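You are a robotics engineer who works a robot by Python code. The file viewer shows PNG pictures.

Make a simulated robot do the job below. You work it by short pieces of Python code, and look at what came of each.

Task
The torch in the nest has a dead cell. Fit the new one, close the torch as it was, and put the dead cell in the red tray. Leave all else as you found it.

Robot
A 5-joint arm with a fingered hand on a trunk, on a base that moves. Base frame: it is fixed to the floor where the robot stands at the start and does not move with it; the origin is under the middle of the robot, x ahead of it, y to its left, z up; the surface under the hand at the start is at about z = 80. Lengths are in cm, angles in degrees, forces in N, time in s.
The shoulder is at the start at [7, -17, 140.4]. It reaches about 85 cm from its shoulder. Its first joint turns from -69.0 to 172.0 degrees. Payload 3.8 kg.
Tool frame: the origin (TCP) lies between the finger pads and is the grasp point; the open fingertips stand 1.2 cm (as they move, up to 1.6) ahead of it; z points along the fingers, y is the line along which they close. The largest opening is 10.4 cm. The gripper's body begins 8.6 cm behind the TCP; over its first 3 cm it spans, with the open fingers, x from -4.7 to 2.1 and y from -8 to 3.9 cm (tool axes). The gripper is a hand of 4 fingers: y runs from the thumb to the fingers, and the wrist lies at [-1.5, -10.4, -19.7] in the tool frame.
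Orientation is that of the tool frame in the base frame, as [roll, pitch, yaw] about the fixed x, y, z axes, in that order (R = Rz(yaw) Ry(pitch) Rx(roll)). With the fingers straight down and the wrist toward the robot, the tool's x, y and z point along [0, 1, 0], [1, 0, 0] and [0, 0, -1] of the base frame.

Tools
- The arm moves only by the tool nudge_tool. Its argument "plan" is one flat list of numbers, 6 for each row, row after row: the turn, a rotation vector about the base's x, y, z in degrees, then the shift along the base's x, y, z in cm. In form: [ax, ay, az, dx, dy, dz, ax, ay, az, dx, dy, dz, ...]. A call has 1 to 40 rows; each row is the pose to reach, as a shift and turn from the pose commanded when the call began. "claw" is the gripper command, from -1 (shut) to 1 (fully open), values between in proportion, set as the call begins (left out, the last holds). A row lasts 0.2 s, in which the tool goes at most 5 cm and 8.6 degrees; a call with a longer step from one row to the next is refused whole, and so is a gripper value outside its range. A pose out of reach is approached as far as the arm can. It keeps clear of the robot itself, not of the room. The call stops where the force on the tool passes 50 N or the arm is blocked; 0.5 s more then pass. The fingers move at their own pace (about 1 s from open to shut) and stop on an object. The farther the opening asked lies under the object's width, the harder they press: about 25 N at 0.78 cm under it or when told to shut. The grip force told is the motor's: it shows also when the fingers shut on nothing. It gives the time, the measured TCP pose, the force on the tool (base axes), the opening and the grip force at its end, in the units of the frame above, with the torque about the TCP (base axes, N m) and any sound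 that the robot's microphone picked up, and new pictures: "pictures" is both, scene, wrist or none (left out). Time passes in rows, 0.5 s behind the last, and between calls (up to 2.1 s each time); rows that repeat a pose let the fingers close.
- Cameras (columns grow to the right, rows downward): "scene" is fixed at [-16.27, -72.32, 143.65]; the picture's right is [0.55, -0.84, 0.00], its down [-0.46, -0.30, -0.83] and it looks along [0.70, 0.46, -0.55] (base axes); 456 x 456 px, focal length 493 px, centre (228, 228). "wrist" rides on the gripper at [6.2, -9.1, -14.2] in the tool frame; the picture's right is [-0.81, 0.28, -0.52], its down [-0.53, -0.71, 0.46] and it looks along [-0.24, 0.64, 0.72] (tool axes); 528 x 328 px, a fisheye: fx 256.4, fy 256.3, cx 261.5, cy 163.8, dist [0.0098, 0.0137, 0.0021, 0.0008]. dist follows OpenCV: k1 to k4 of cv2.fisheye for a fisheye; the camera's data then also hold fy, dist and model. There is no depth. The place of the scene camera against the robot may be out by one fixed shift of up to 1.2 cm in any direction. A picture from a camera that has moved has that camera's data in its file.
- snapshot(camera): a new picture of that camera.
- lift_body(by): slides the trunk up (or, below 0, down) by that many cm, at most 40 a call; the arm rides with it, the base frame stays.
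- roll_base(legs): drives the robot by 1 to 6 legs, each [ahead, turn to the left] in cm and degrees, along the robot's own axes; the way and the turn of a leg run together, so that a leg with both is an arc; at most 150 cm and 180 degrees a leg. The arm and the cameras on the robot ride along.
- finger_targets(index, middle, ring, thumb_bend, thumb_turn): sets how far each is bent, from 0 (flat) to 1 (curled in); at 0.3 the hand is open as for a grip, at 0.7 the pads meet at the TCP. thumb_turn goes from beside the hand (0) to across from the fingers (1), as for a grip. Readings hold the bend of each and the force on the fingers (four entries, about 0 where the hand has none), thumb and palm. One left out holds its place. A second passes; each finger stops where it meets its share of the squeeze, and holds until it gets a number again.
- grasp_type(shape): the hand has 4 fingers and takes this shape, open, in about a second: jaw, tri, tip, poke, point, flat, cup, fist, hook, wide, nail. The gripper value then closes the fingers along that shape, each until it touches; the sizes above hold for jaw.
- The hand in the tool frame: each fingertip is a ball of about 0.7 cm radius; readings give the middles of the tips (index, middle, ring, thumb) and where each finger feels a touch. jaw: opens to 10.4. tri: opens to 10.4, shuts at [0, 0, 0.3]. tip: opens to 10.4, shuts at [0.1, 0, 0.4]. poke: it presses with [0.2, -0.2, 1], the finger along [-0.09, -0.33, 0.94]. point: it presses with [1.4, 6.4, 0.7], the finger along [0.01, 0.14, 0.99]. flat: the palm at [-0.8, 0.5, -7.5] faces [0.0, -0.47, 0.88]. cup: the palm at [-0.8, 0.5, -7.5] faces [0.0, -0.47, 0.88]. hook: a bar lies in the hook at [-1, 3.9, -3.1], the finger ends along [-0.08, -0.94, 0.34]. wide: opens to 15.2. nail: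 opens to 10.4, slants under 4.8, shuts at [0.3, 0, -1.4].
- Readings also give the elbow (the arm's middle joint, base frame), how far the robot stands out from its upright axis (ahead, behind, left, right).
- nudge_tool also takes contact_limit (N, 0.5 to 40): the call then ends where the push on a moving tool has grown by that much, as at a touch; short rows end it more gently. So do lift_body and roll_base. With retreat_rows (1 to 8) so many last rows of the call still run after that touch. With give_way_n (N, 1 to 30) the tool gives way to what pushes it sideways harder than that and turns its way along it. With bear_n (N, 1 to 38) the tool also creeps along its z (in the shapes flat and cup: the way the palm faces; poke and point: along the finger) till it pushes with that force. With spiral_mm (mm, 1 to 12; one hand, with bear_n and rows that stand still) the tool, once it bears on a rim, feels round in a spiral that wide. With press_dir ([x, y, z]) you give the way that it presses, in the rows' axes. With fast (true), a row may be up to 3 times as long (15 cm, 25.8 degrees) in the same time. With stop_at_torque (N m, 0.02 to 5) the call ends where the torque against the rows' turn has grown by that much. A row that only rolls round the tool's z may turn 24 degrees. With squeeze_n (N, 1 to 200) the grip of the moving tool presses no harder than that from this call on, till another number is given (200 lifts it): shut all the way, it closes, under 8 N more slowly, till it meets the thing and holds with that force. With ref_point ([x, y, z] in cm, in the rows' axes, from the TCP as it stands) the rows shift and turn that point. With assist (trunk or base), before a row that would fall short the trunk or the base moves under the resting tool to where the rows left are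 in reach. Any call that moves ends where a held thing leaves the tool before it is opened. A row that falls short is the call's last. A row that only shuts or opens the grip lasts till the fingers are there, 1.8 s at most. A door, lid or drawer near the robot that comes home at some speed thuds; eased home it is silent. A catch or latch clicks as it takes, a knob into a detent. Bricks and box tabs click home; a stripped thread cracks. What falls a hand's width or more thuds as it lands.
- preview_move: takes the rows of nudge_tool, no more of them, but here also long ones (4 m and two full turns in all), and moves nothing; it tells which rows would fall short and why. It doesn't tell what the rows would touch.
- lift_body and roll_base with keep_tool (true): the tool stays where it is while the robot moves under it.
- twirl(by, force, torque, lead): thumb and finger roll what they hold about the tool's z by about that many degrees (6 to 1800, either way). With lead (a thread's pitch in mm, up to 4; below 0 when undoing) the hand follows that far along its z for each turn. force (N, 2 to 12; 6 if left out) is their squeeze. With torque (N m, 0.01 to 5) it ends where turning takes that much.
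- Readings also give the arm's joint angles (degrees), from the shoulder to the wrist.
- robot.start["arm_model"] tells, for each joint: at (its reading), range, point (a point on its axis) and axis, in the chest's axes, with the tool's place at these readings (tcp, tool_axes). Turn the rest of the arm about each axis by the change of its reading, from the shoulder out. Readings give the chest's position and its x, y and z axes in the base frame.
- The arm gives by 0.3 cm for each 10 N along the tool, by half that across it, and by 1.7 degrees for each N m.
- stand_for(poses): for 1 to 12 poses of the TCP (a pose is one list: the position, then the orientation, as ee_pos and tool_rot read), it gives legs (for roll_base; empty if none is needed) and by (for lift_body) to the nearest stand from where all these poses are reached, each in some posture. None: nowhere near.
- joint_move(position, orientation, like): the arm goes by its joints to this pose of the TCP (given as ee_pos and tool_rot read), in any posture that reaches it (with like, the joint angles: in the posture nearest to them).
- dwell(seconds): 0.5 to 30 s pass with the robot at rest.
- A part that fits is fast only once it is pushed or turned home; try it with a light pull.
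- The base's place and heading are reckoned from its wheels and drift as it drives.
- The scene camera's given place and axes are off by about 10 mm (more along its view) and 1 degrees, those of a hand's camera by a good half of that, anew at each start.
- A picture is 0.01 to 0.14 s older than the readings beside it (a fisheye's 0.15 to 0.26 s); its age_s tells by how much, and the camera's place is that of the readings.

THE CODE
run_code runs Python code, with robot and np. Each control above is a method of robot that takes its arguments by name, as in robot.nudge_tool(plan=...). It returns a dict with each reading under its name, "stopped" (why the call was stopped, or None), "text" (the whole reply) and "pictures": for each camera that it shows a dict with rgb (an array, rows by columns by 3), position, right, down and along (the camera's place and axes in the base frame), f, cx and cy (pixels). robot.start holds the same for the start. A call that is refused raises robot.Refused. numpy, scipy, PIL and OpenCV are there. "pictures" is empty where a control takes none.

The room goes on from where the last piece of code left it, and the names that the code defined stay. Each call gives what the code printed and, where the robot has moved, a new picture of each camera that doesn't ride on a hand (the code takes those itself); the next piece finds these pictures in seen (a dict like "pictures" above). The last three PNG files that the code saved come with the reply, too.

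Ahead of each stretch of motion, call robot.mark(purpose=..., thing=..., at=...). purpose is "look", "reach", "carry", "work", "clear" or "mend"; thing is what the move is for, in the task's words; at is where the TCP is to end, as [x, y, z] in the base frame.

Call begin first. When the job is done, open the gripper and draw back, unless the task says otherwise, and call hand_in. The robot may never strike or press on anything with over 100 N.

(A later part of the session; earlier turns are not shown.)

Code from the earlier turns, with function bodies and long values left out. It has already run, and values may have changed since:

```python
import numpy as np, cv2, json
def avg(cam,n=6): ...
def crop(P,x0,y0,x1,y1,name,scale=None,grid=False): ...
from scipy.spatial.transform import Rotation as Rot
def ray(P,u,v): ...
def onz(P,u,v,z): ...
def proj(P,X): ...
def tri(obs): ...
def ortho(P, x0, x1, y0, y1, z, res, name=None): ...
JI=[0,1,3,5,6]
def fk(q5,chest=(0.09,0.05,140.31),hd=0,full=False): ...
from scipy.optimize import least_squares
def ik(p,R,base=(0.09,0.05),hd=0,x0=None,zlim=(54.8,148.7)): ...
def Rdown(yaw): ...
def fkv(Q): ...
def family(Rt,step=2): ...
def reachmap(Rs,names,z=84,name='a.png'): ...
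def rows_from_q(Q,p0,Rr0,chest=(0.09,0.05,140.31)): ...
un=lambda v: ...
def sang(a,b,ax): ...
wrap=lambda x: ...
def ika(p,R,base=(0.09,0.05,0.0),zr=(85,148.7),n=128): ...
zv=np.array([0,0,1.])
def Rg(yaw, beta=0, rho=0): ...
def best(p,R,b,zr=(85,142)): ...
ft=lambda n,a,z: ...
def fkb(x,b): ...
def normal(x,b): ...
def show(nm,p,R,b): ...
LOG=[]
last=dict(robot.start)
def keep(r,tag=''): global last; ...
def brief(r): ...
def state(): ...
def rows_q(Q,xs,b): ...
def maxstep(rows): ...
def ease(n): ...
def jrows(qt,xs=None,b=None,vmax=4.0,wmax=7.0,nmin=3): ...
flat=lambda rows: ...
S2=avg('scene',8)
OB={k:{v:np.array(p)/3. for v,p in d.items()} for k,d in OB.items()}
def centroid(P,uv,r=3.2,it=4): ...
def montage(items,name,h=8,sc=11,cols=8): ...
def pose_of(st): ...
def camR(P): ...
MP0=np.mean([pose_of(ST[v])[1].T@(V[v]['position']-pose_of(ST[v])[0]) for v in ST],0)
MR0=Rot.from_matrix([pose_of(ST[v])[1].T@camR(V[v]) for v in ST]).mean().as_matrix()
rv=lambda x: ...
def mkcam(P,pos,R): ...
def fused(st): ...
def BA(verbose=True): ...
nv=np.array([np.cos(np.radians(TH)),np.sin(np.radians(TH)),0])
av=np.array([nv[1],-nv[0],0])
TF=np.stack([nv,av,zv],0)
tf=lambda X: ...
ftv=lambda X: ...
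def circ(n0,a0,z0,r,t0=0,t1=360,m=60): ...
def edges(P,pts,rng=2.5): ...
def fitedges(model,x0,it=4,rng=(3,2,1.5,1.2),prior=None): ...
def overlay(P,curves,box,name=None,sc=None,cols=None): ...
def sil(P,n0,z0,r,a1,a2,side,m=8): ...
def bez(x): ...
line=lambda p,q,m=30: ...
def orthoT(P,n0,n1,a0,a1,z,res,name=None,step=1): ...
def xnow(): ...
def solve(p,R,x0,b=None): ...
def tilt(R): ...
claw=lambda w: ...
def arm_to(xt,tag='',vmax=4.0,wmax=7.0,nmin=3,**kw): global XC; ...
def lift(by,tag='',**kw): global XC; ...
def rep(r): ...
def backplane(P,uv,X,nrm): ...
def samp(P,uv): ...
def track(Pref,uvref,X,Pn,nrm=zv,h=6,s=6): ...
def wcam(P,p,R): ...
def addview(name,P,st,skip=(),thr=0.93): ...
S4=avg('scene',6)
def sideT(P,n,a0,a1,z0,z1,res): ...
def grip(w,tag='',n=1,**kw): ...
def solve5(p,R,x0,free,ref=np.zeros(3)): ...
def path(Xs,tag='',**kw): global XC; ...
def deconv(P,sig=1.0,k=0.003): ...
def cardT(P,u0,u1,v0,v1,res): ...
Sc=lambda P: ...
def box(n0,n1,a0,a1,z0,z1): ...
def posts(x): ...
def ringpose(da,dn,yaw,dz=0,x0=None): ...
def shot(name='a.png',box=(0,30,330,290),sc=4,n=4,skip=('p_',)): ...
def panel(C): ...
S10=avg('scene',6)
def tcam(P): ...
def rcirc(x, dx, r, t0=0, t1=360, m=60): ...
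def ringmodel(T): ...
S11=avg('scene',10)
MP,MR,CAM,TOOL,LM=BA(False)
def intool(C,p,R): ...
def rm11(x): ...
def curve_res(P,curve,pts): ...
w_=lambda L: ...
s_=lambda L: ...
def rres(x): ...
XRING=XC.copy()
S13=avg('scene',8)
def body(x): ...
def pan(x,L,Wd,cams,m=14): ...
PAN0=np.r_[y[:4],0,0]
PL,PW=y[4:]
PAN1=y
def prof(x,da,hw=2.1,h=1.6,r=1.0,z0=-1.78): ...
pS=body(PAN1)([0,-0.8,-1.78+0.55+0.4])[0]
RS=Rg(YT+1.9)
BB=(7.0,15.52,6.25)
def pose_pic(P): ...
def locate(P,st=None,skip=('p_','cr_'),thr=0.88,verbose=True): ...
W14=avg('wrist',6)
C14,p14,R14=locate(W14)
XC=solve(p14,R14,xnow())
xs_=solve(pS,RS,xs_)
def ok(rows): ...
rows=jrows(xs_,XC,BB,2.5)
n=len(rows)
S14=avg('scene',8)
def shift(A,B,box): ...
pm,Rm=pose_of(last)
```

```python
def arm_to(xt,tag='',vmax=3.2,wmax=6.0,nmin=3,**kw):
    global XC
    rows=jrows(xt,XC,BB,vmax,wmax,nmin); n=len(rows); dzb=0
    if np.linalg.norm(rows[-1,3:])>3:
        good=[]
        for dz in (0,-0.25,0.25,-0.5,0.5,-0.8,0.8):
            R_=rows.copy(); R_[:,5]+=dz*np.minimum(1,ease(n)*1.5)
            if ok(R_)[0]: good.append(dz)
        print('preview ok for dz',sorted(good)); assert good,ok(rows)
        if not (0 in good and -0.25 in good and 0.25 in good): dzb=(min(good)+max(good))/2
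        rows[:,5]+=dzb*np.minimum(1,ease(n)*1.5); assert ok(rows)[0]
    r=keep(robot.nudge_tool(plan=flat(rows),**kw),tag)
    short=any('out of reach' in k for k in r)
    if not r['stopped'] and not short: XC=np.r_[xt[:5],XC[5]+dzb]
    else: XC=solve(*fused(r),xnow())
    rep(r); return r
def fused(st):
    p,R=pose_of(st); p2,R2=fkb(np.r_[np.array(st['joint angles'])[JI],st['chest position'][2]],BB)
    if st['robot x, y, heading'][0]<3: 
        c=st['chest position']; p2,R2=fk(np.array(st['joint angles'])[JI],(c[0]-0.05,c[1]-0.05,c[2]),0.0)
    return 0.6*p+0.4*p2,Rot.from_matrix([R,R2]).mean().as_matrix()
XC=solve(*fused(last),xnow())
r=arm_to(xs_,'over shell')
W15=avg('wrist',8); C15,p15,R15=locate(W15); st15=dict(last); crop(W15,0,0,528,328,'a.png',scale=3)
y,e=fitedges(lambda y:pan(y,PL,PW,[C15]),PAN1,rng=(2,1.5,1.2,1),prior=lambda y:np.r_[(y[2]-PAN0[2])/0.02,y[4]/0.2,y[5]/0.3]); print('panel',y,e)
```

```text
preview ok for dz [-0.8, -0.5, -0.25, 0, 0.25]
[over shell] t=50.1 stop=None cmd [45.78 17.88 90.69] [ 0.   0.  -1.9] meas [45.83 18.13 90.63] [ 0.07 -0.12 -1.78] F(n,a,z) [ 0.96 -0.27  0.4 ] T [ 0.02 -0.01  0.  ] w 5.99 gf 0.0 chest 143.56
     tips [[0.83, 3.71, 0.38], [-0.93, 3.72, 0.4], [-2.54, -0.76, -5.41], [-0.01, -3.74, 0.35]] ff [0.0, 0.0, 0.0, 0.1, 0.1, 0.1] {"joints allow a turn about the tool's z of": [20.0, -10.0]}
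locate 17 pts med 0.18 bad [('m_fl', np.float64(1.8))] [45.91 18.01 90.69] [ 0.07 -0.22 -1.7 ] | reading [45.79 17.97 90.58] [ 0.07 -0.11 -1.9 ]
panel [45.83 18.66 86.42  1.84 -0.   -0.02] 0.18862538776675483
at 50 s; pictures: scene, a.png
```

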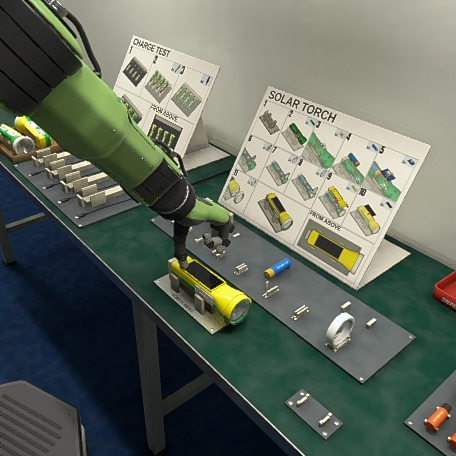

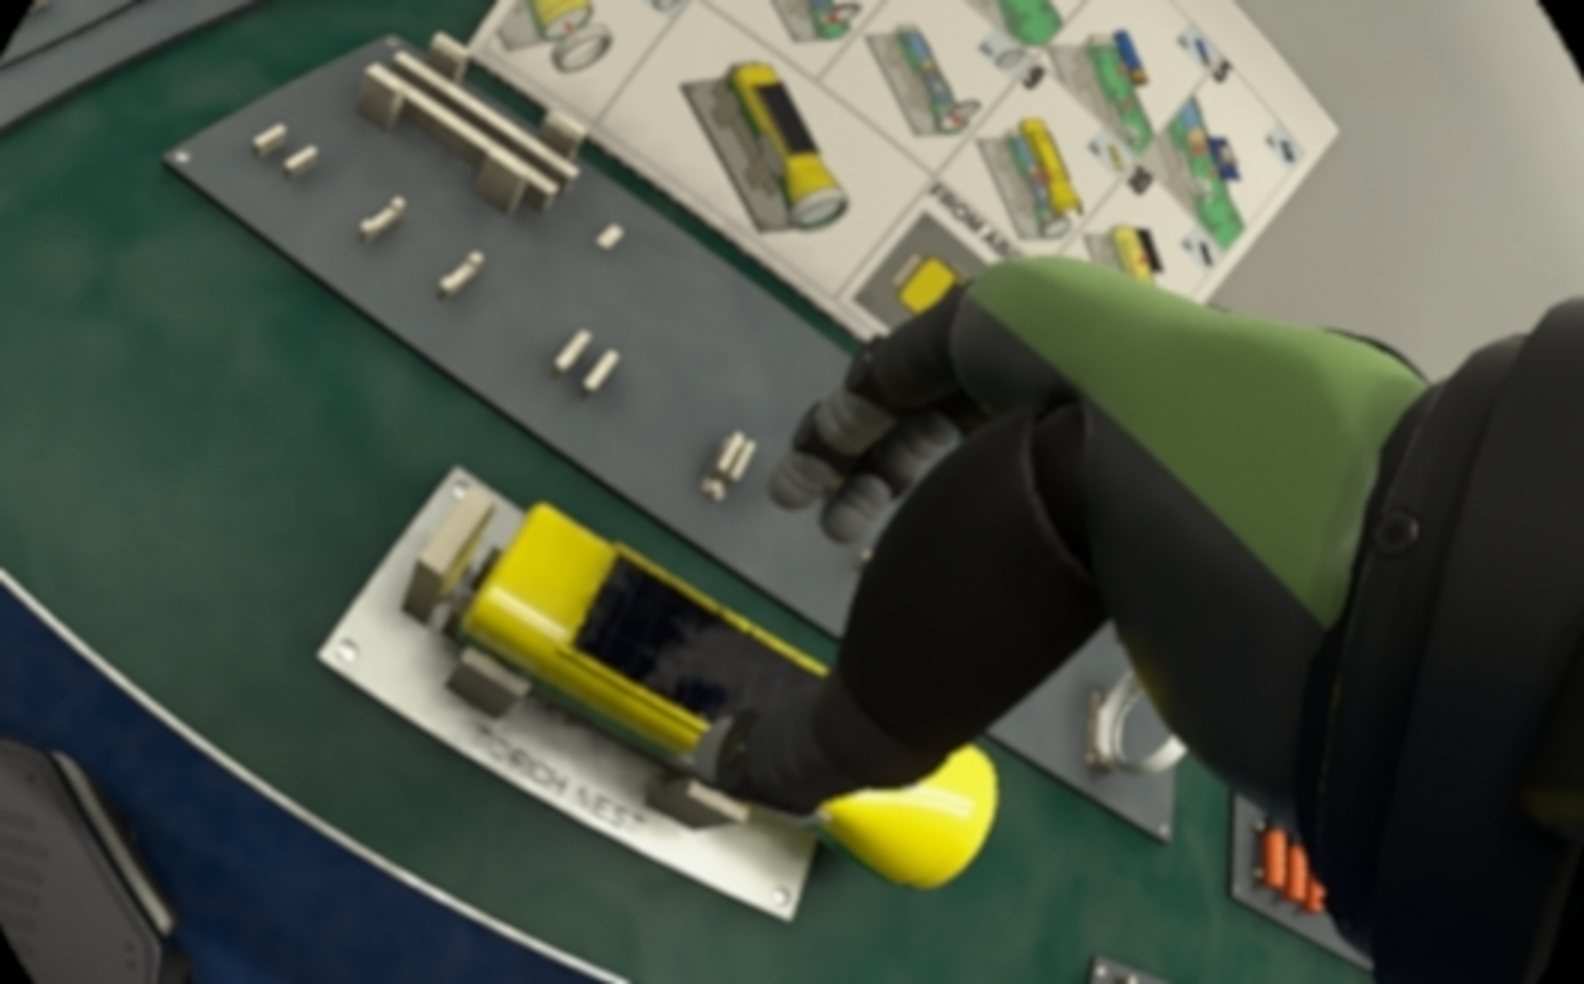

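```python
XC=solve((p15+fused(last)[0])/2,R15,xnow())
r=lift(85.56-fkb(XC,BB)[0][2],'down to shell',contact_limit=6)
W16=avg('wrist',8); C16,p16,R16=locate(W16); st16=dict(last); S16=avg('scene',6)
cs=[np.array([p16+R16@t]) for t in last['fingertips']]+[body(PAN1)(np.linspace([-2.1,-6.6,-1.78],[-2.1,5,-1.78],20))]
overlay(deconv(C16,0.8,0.01),cs,(120,110,340,300),'a.png'); overlay(Sc(S16),cs,(160,230,260,330),'b.png');
```

```text
[down to shell] t=53.8 stop=None cmd [45.87 18.07 85.56] [ 0.07 -0.22 -1.7 ] meas [45.81 18.1  85.58] [ 0.21  0.24 -1.72] F(n,a,z) [0.19 0.67 0.2 ] T [ 0.04 -0.   -0.01] w 5.99 gf 0.0 chest 138.41
     tips [[0.83, 3.71, 0.38], [-0.93, 3.72, 0.4], [-2.54, -0.76, -5.41], [-0.01, -3.74, 0.35]] ff [0.0, 0.0, 0.0, 0.0, 0.1, 0.0] {}
locate 13 pts med 0.26 bad [('mc_nl', np.float64(0.8))] [45.82 17.98 85.67] [ 0.36  0.12 -1.78] | reading [45.81 17.98 85.62] [ 0.15  0.19 -1.88]
at 54 s; pictures: scene, a.png, b.png
```

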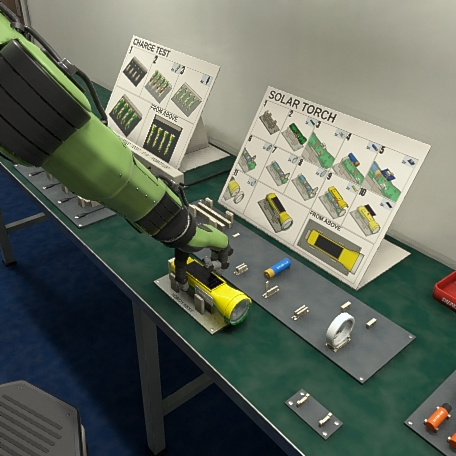

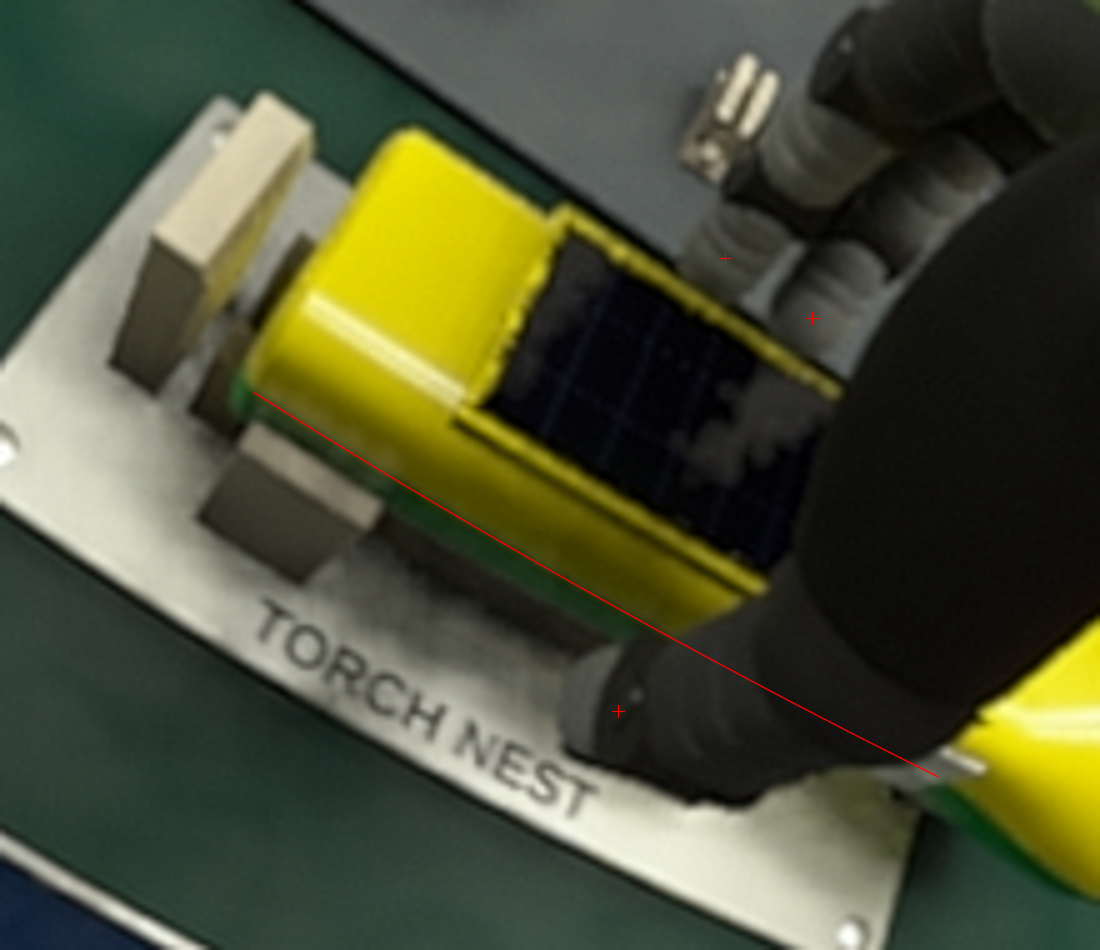

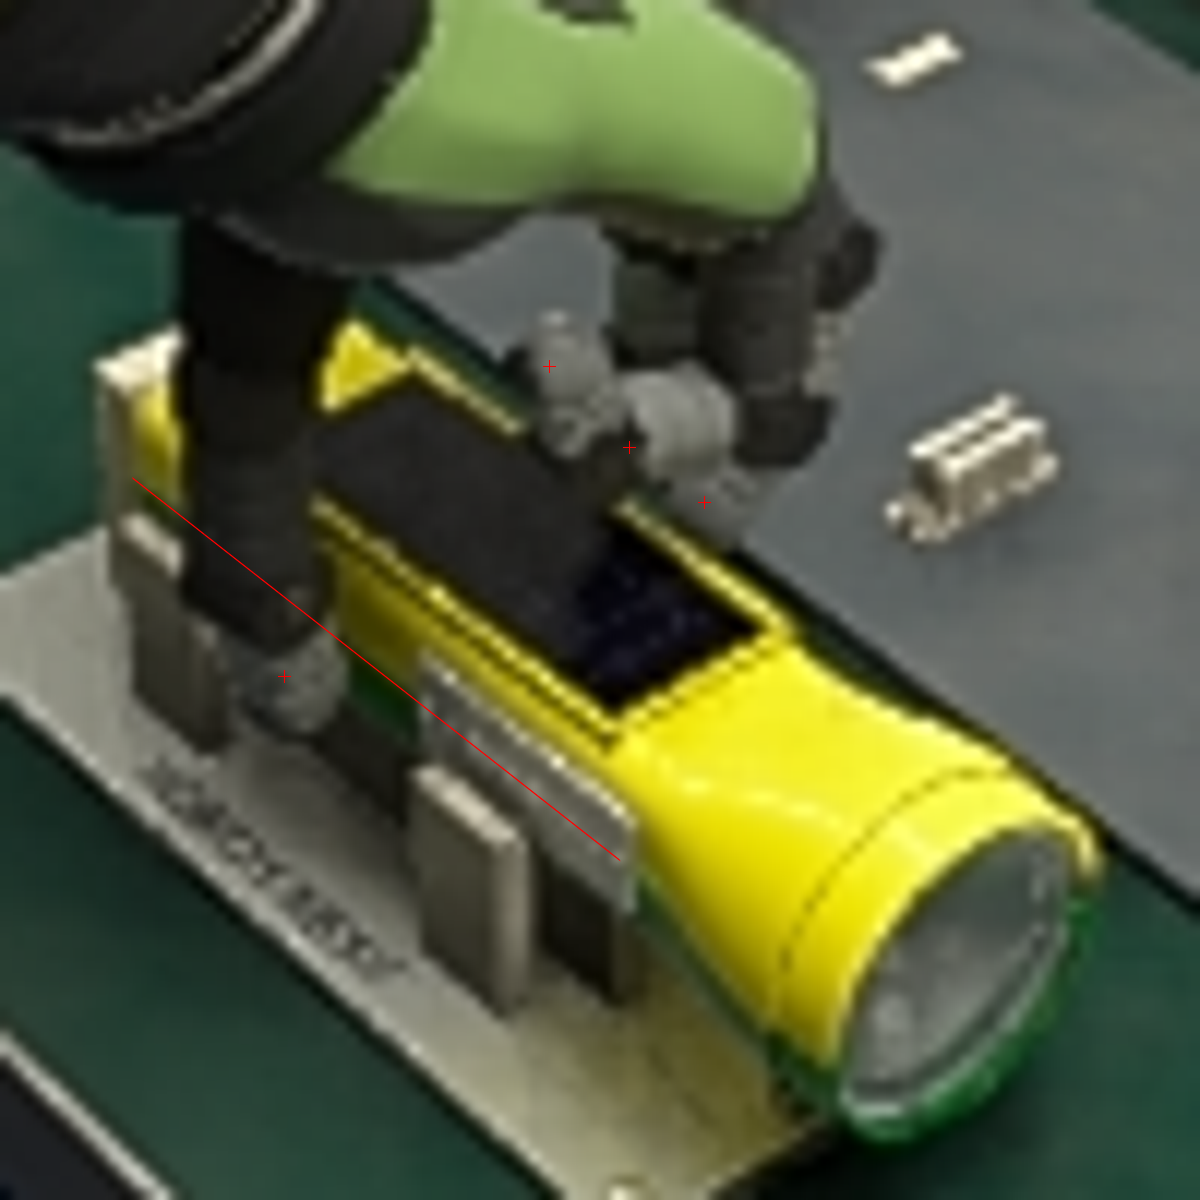

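```python
robot.mark(purpose='work',thing="torch's upper shell",at=[float(v) for v in p16+zv*4])
r=grip(None,'close shell',squeeze_n=8,n=2)
W17=avg('wrist',8); C17,p17,R17=locate(W17); st17=dict(last); XSH=solve(p17,R17,xnow())
r=lift(0.5,'try lift')
W18=avg('wrist',8); C18,p18,R18=locate(W18); S18=avg('scene',6)
crop(deconv(W17,0.8,0.01),120,110,340,300,'a.png'); crop(deconv(W18,0.8,0.01),120,110,340,300,'b.png'); crop(S18,160,230,260,335,'c.png');
```

```text
[close shell] t=56.0 stop=None cmd [45.87 18.07 85.56] [ 0.07 -0.22 -1.7 ] meas [45.81 18.11 85.57] [ 0.21  0.17 -1.73] F(n,a,z) [0.22 0.77 1.2 ] T [-0.01 -0.01 -0.01] w 3.39 gf 7.4 chest 138.41
     tips [[0.83, 2.42, 0.35], [-0.74, 2.4, 0.36], [-2.48, -0.56, -6.38], [0.03, -2.66, 0.27]] ff [4.2, 4.5, 0.0, 0.0, 7.8, 0.1] {'mean force': [0.17, -0.18, 0.24], 'touch': [[0.82, 1.99, 0.49], [-0.78, 1.88, 0.38], None, [-0.01, -2.16, 0.38]], "joints allow a turn about the tool's z of": [20.0, 0.0]}
locate 13 pts med 0.28 bad [('mc_nl', np.float64(0.7)), ('r_pcb', np.float64(0.7))] [45.85 18.01 85.61] [ 0.16  0.16 -1.74] | reading [45.81 17.96 85.62] [ 0.14  0.18 -1.9 ]
[try lift] t=57.0 stop=None cmd [45.87 18.07 86.06] [ 0.07 -0.22 -1.7 ] meas [45.73 18.13 85.97] [ 0.18  0.22 -1.73] F(n,a,z) [ 1.18 -0.23 -0.9 ] T [ 0.02 -0.02 -0.02] w 3.38 gf 8.8 chest 138.85
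     tips [[0.83, 2.42, 0.35], [-0.74, 2.4, 0.36], [-2.58, -0.55, -6.42], [0.03, -2.66, 0.27]] ff [4.0, 3.9, 0.0, 0.1, 7.9, 0.0] {'touch': [[0.75, 1.94, 0.46], [-0.83, 1.83, 0.42], None, [0.03, -2.18, 0.38]]}
locate 13 pts med 0.32 bad [('n_nl', np.float64(0.6)), ('mc_nl', np.float64(0.7))] [45.8  18.02 86.03] [ 0.09  0.22 -1.78] | reading [45.91 17.91 86.02] [ 0.11  0.32 -1.95]
at 57 s; pictures: scene, a.png, b.png, c.png
```

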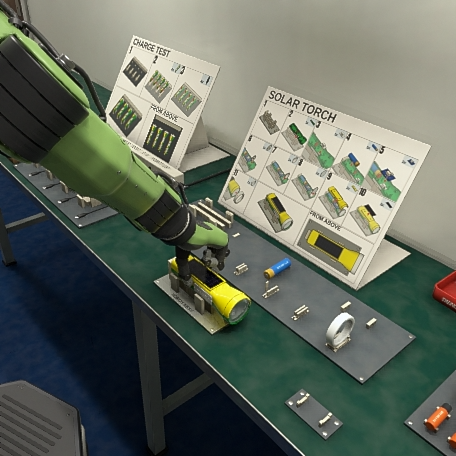

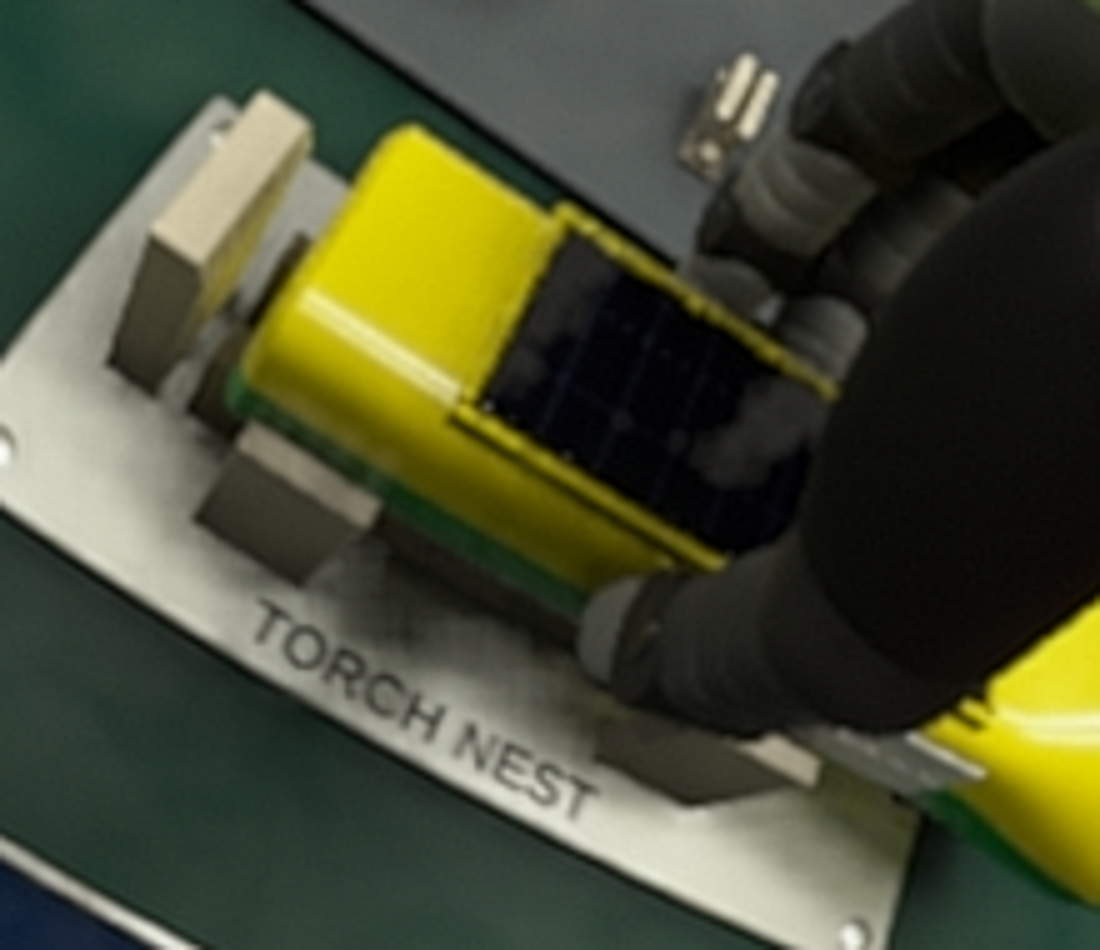

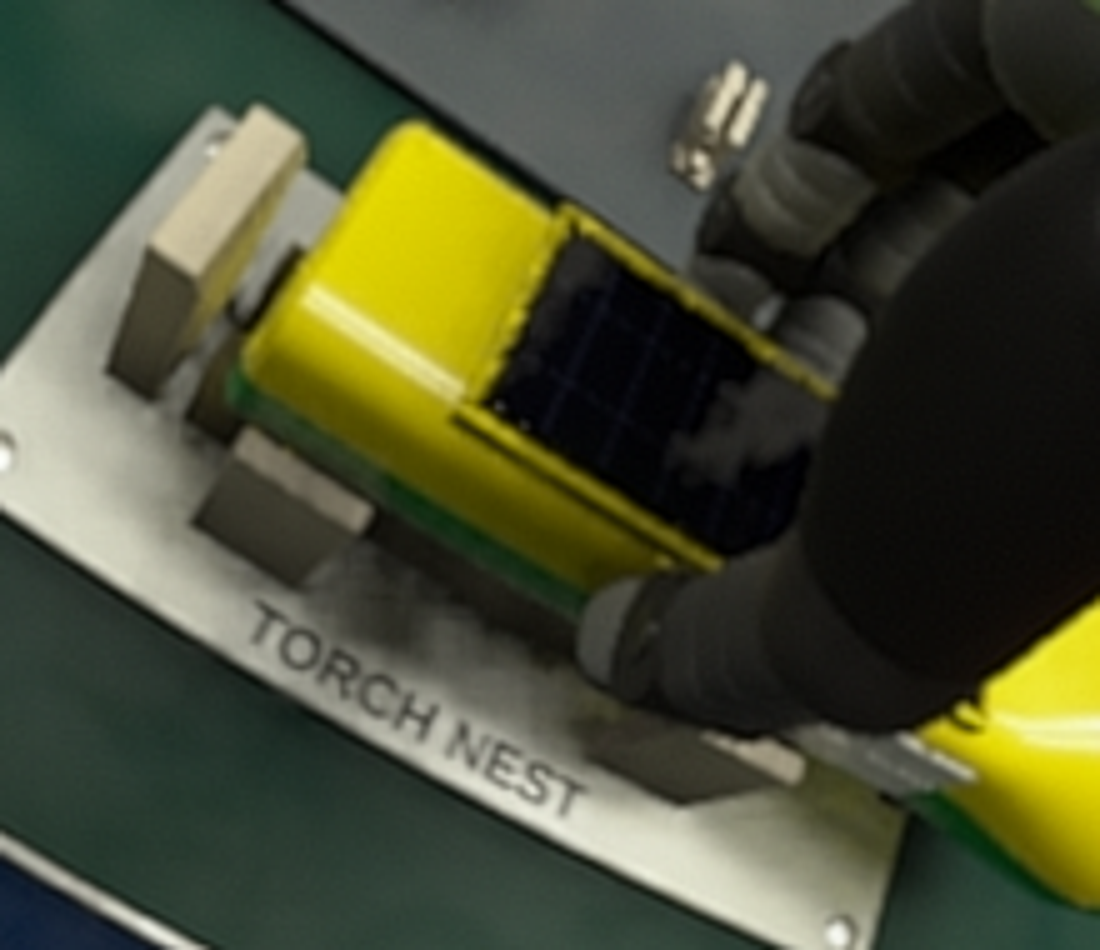

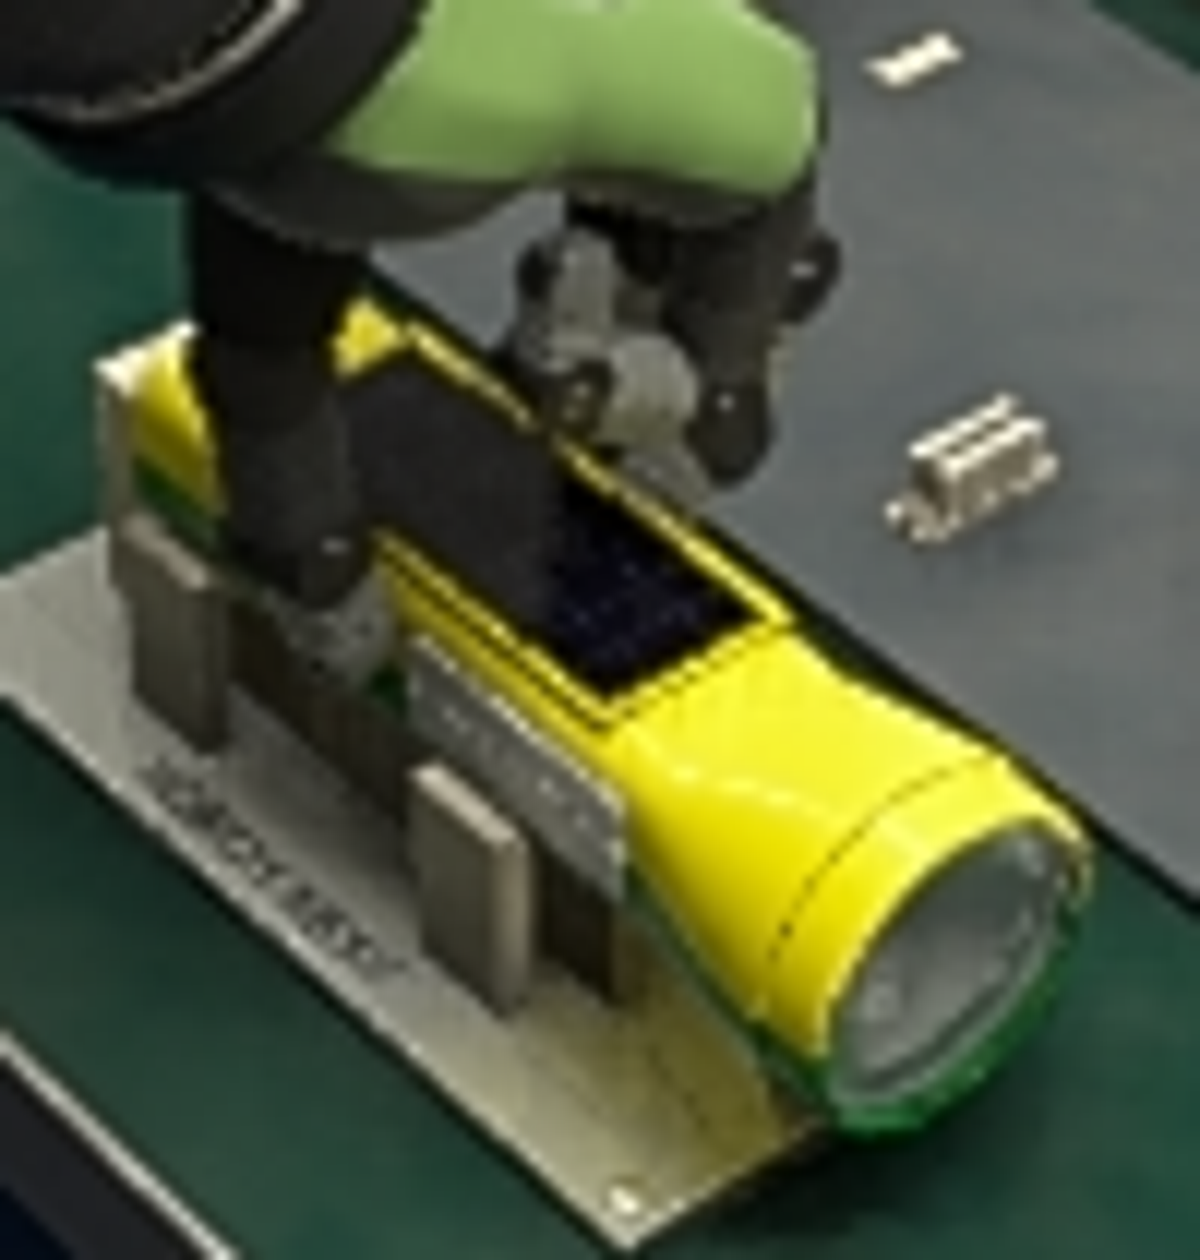

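```python
r=lift(-0.55,'back down')
XC=solve(*fused(last),xnow()); XS0=XC.copy(); pS0,RS0=fkb(XC,BB); refS=np.array([0,-0.11,0.4]); cS0=pS0+RS0@refS
def shellpose(dn,yaw,dz=0,da=0,x0=None): return solve5(cS0+nv*dn+zv*dz+av*da,rv([0,0,yaw])@RS0,XS0 if x0 is None else x0,av,refS)
print(shellpose(1.0,-1.6))
r=path([shellpose(1.0*s,-1.6*min(1,2*s))[0] for s in (0.15,0.4,0.7,1,1,1,1)],'lean shell',squeeze_n=18); print(tf(r['mean force']))
W19=avg('wrist',8); C19,p19,R19=locate(W19); S19=avg('scene',6)
crop(deconv(W19,0.8,0.01),120,110,340,300,'a.png'); crop(S19,160,230,260,335,'c.png');
```

```text
[back down] t=57.8 stop=None cmd [45.87 18.07 85.51] [ 0.07 -0.22 -1.7 ] meas [45.85 18.01 85.55] [-0.05  0.23 -1.83] F(n,a,z) [0.38 0.62 1.1 ] T [-0.02 -0.   -0.01] w 3.34 gf 7.7 chest 138.47
     tips [[0.83, 2.42, 0.35], [-0.74, 2.4, 0.36], [-2.58, -0.55, -6.42], [0.03, -2.66, 0.27]] ff [4.3, 4.3, 0.0, 0.0, 8.2, 0.0] {'touch': [[0.77, 1.94, 0.55], [-0.73, 1.97, 0.36], None, [-0.01, -2.16, 0.48]]}
(array([-46.65,  62.34,  97.62, -22.37,  78.94, 138.43]), np.float64(1.3043107383358454))
[lean shell] t=59.2 stop=None cmd [46.84 18.01 85.55] [-1.35  0.23 -0.23] meas [46.26 18.05 85.59] [-0.8   0.37 -0.28] F(n,a,z) [-9.1  -1.72  0.4 ] T [-0.   -0.19  0.  ] w 3.03 gf 17.5 chest 138.61
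     tips [[0.78, 2.07, 0.32], [-0.89, 2.12, 0.4], [-2.5, -0.49, -6.61], [0.0, -2.92, 0.41]] ff [6.5, 5.4, 0.1, 0.0, 21.5, 0.0] {'mean force': [-7.84, 3.41, 1.1], 'touch': [[0.79, 1.61, 0.4], [-0.93, 1.59, 0.38], None, [0.0, -2.47, 0.37]], "joints allow a turn about the tool's z of": [30.0, 0.0]}
[-8.47 -1.18  1.1 ]
locate 14 pts med 0.31 bad [('mc_nl', np.float64(0.9)), ('r_pcb', np.float64(0.8))] [46.29 17.93 85.61] [-0.8   0.21 -0.19] | reading [46.31 17.89 85.63] [-0.84  0.3  -0.31]
at 59 s; pictures: scene, a.png, c.png
```

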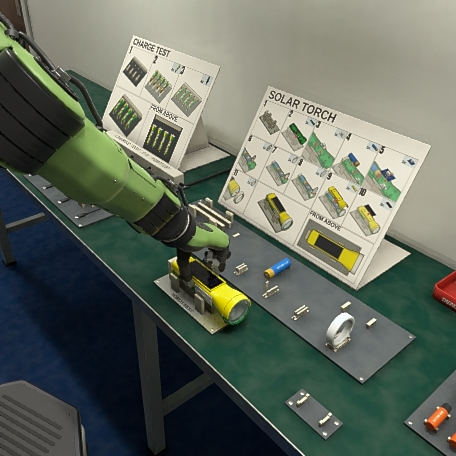

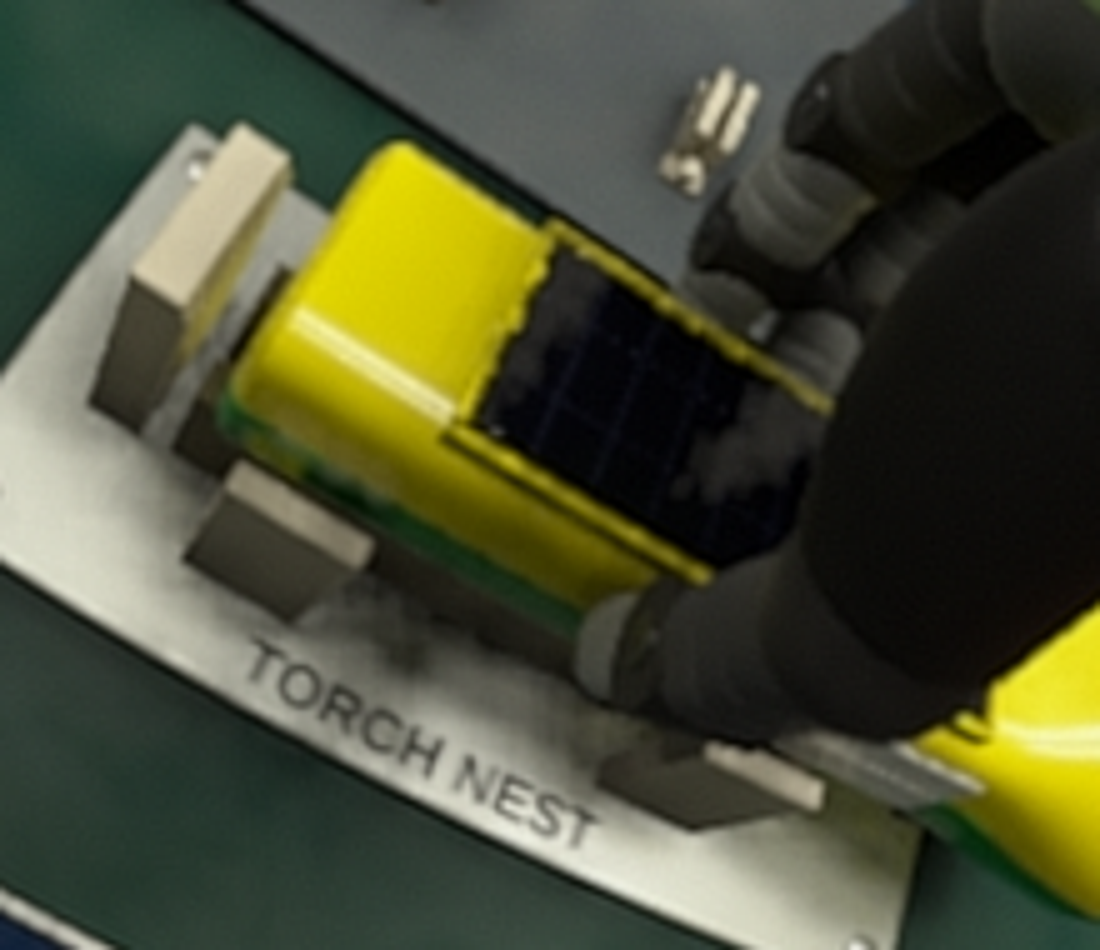

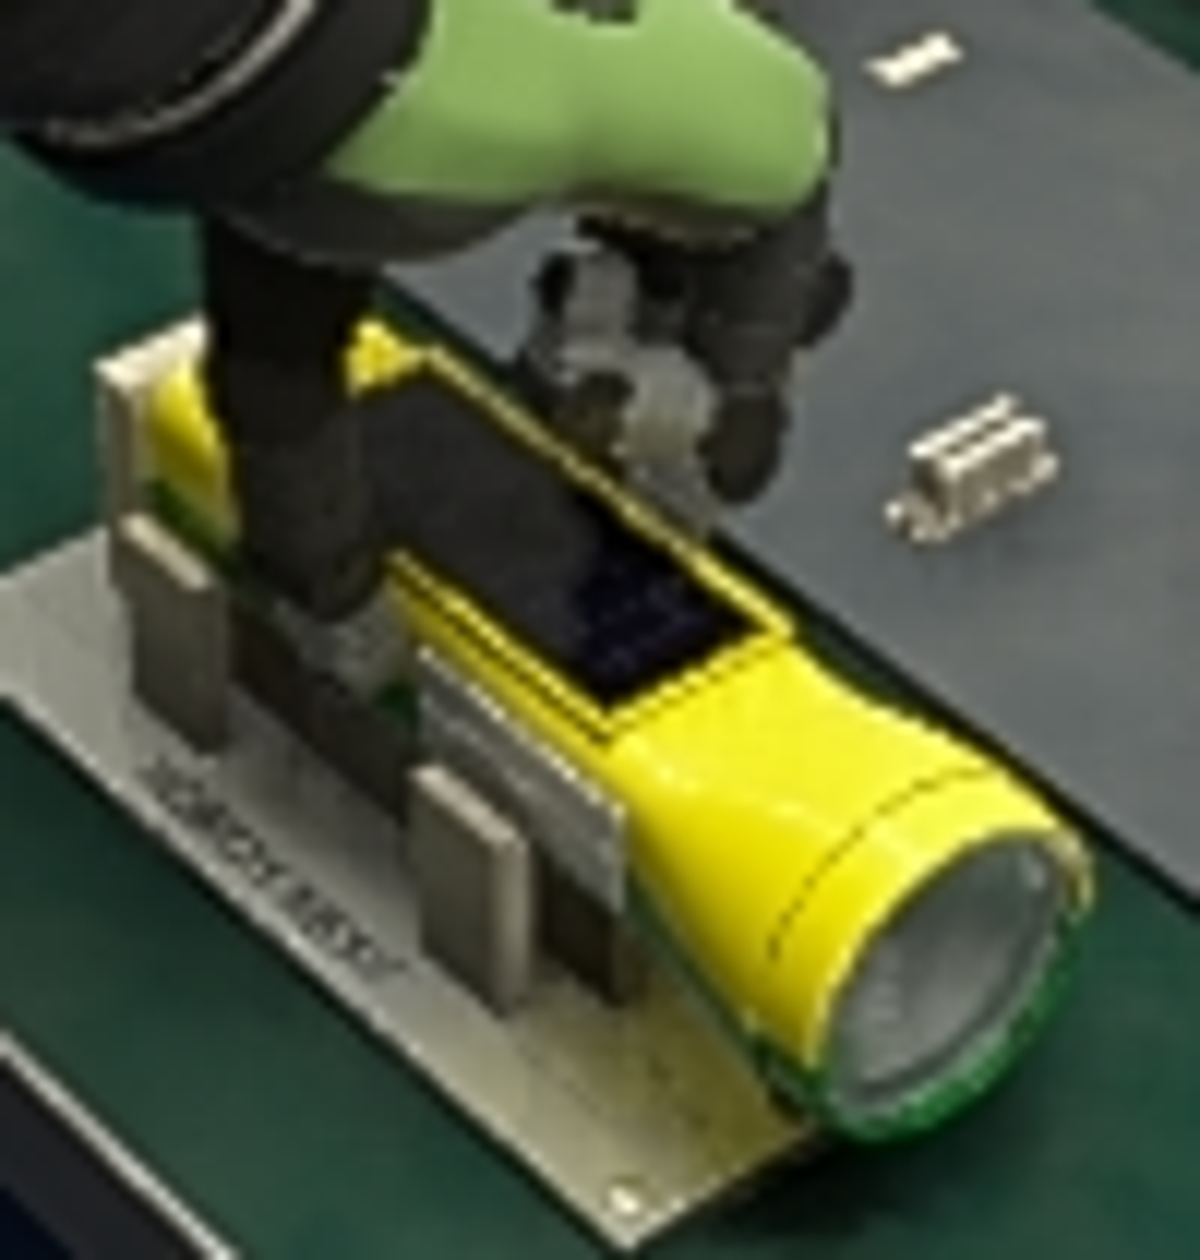

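```python
r=lift(0.45,'try lift 2')
W20=avg('wrist',8); C20,p20,R20=locate(W20); S20=avg('scene',6)
crop(deconv(W20,0.8,0.01),120,110,340,300,'a.png'); crop(S20,160,230,260,335,'c.png');
```

```text
[try lift 2] t=60.0 stop=None cmd [46.84 18.01 86.  ] [-1.35  0.23 -0.23] meas [46.33 17.97 85.9 ] [-0.68  0.31 -0.23] F(n,a,z) [-7.44 -0.62 -3.8 ] T [ 0.02 -0.2  -0.02] w 3.04 gf 17.6 chest 138.64
     tips [[0.78, 2.07, 0.32], [-0.89, 2.12, 0.4], [-2.5, -0.49, -6.61], [0.0, -2.92, 0.41]] ff [6.1, 5.3, 0.1, 0.0, 20.1, 0.0] {'touch': [[0.81, 1.6, 0.41], [-0.87, 1.6, 0.27], None, [0.04, -2.38, 0.46]]}
locate 14 pts med 0.37 bad [('mc_nl', np.float64(0.6)), ('r_v2', np.float64(0.7)), ('r_pcb', np.float64(1.0))] [46.31 17.94 85.91] [-0.63  0.24 -0.23] | reading [46.3  17.96 85.78] [-0.71  0.39 -0.3 ]
at 60 s; pictures: scene, a.png, c.png
```

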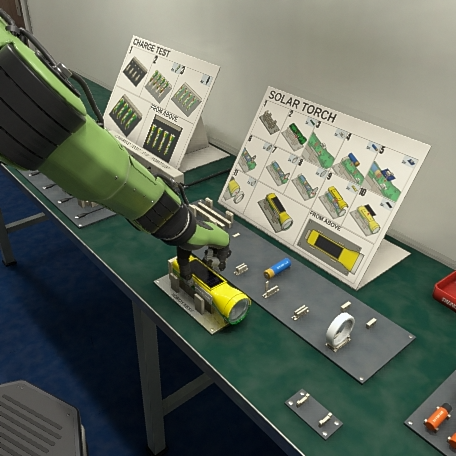

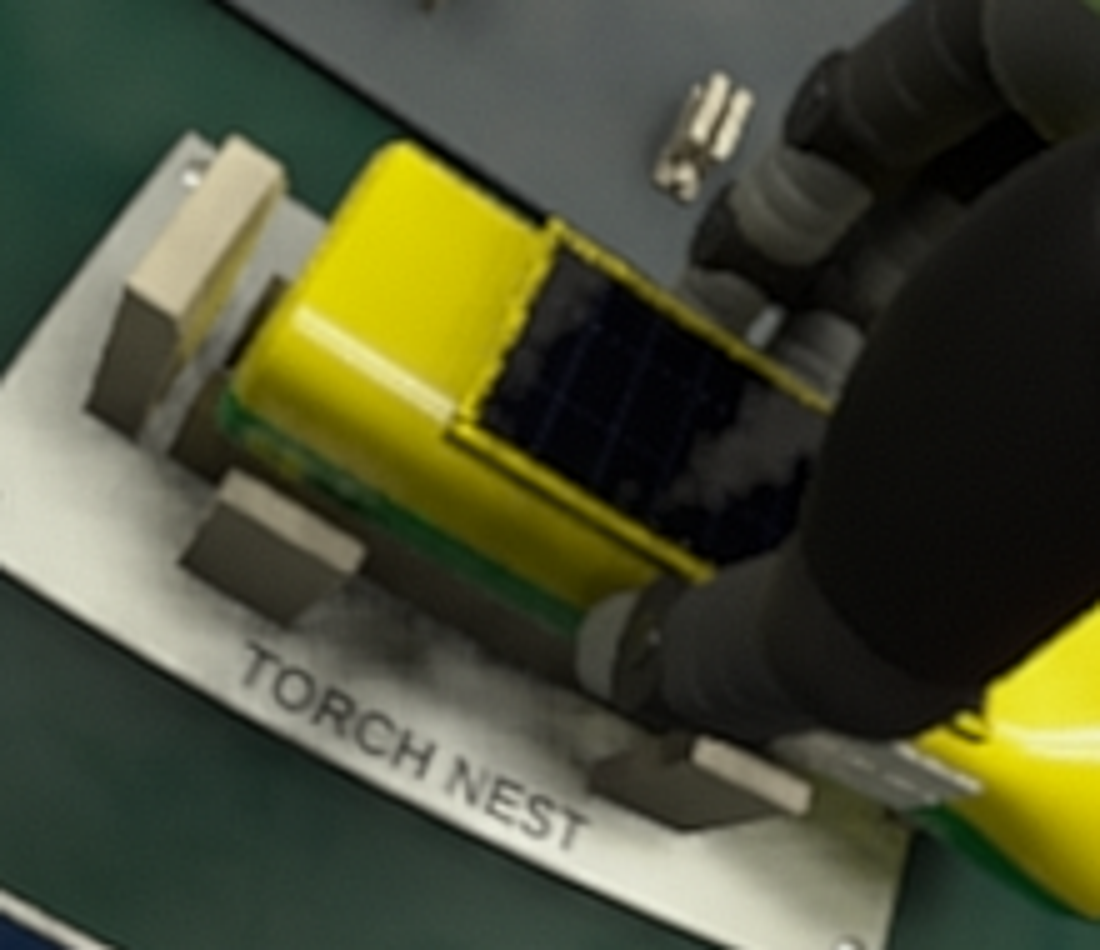

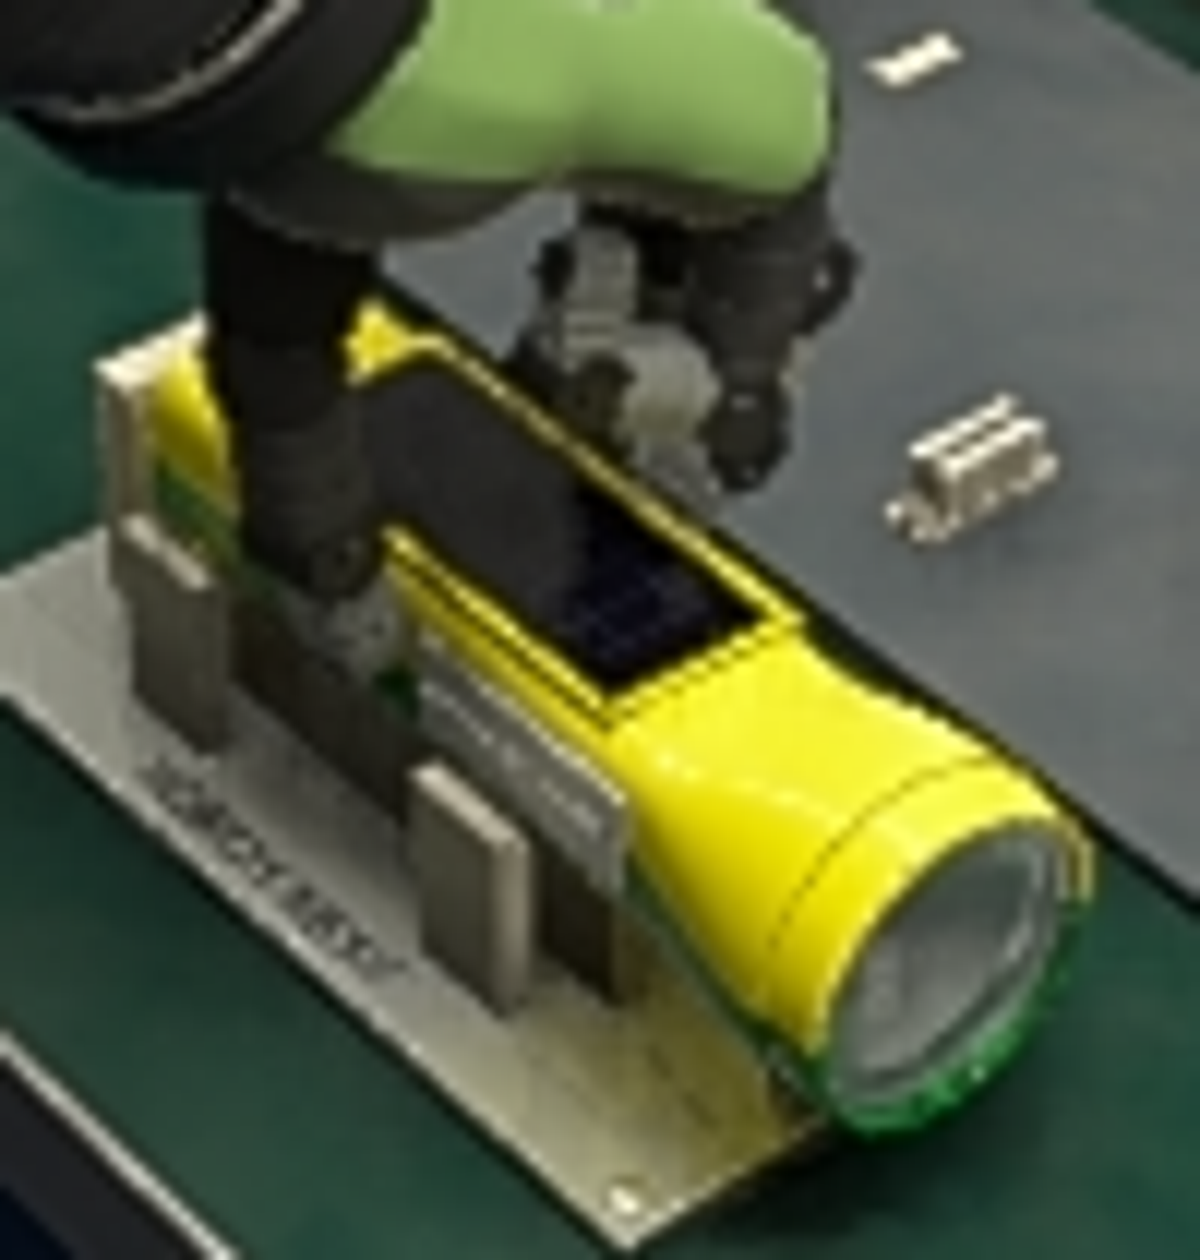

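```python
r=lift(-0.5,'back down')
XS0[5]=XC[5]; pS0,RS0=fkb(XS0,BB); cS0=pS0+RS0@refS
r=path([shellpose(1.0+1.05*s,-1.6)[0] for s in (0.2,0.5,0.8,1,1,1)],'lean more',squeeze_n=26); print(tf(r['mean force']))
W21=avg('wrist',8); C21,p21,R21=locate(W21); S21=avg('scene',6)
crop(deconv(W21,0.8,0.01),120,110,340,300,'a.png'); crop(S21,160,230,260,335,'c.png');
```

```text
[back down] t=60.6 stop=None cmd [46.84 18.01 85.5 ] [-1.35  0.23 -0.23] meas [46.34 17.97 85.55] [-0.75  0.28 -0.27] F(n,a,z) [-10.51  -0.08   3.1 ] T [-0.03 -0.16  0.02] w 3.05 gf 18.7 chest 138.36
     tips [[0.83, 2.0, 0.4], [-0.89, 2.12, 0.4], [-2.5, -0.49, -6.61], [0.0, -2.92, 0.41]] ff [6.4, 5.6, 0.1, 0.1, 22.3, 0.0] {'touch': [[0.79, 1.55, 0.36], [-0.81, 1.53, 0.34], None, [-0.01, -2.38, 0.37]]}
[lean more] t=62.0 stop=None cmd [47.88 18.01 85.5 ] [-2.76  0.23 -0.23] meas [46.73 18.05 85.49] [-1.58  0.34 -0.14] F(n,a,z) [-19.14  -1.61   4.1 ] T [ 0.02 -0.47 -0.03] w 2.82 gf 25.4 chest 138.4
     tips [[0.97, 1.66, 0.3], [-0.87, 1.63, 0.27], [-2.5, -0.49, -6.61], [-0.01, -3.39, 0.28]] ff [6.6, 5.8, 0.0, 0.0, 32.7, 0.0] {'mean force': [-18.19, 6.0, 3.52], 'touch': [[0.88, 1.13, 0.36], [-0.89, 1.09, 0.29], None, [0.07, -2.91, 0.33]], "joints allow a turn about the tool's z of": [40.0, 0.0]}
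[-19.13  -0.89   3.52]
locate 13 pts med 0.23 bad [('n_nl', np.float64(0.6)), ('mc_nl', np.float64(0.8))] [46.78 17.92 85.57] [-1.8   0.18 -0.13] | reading [46.76 17.86 85.38] [-1.79  0.32 -0.3 ]
at 62 s; pictures: scene, a.png, c.png
```

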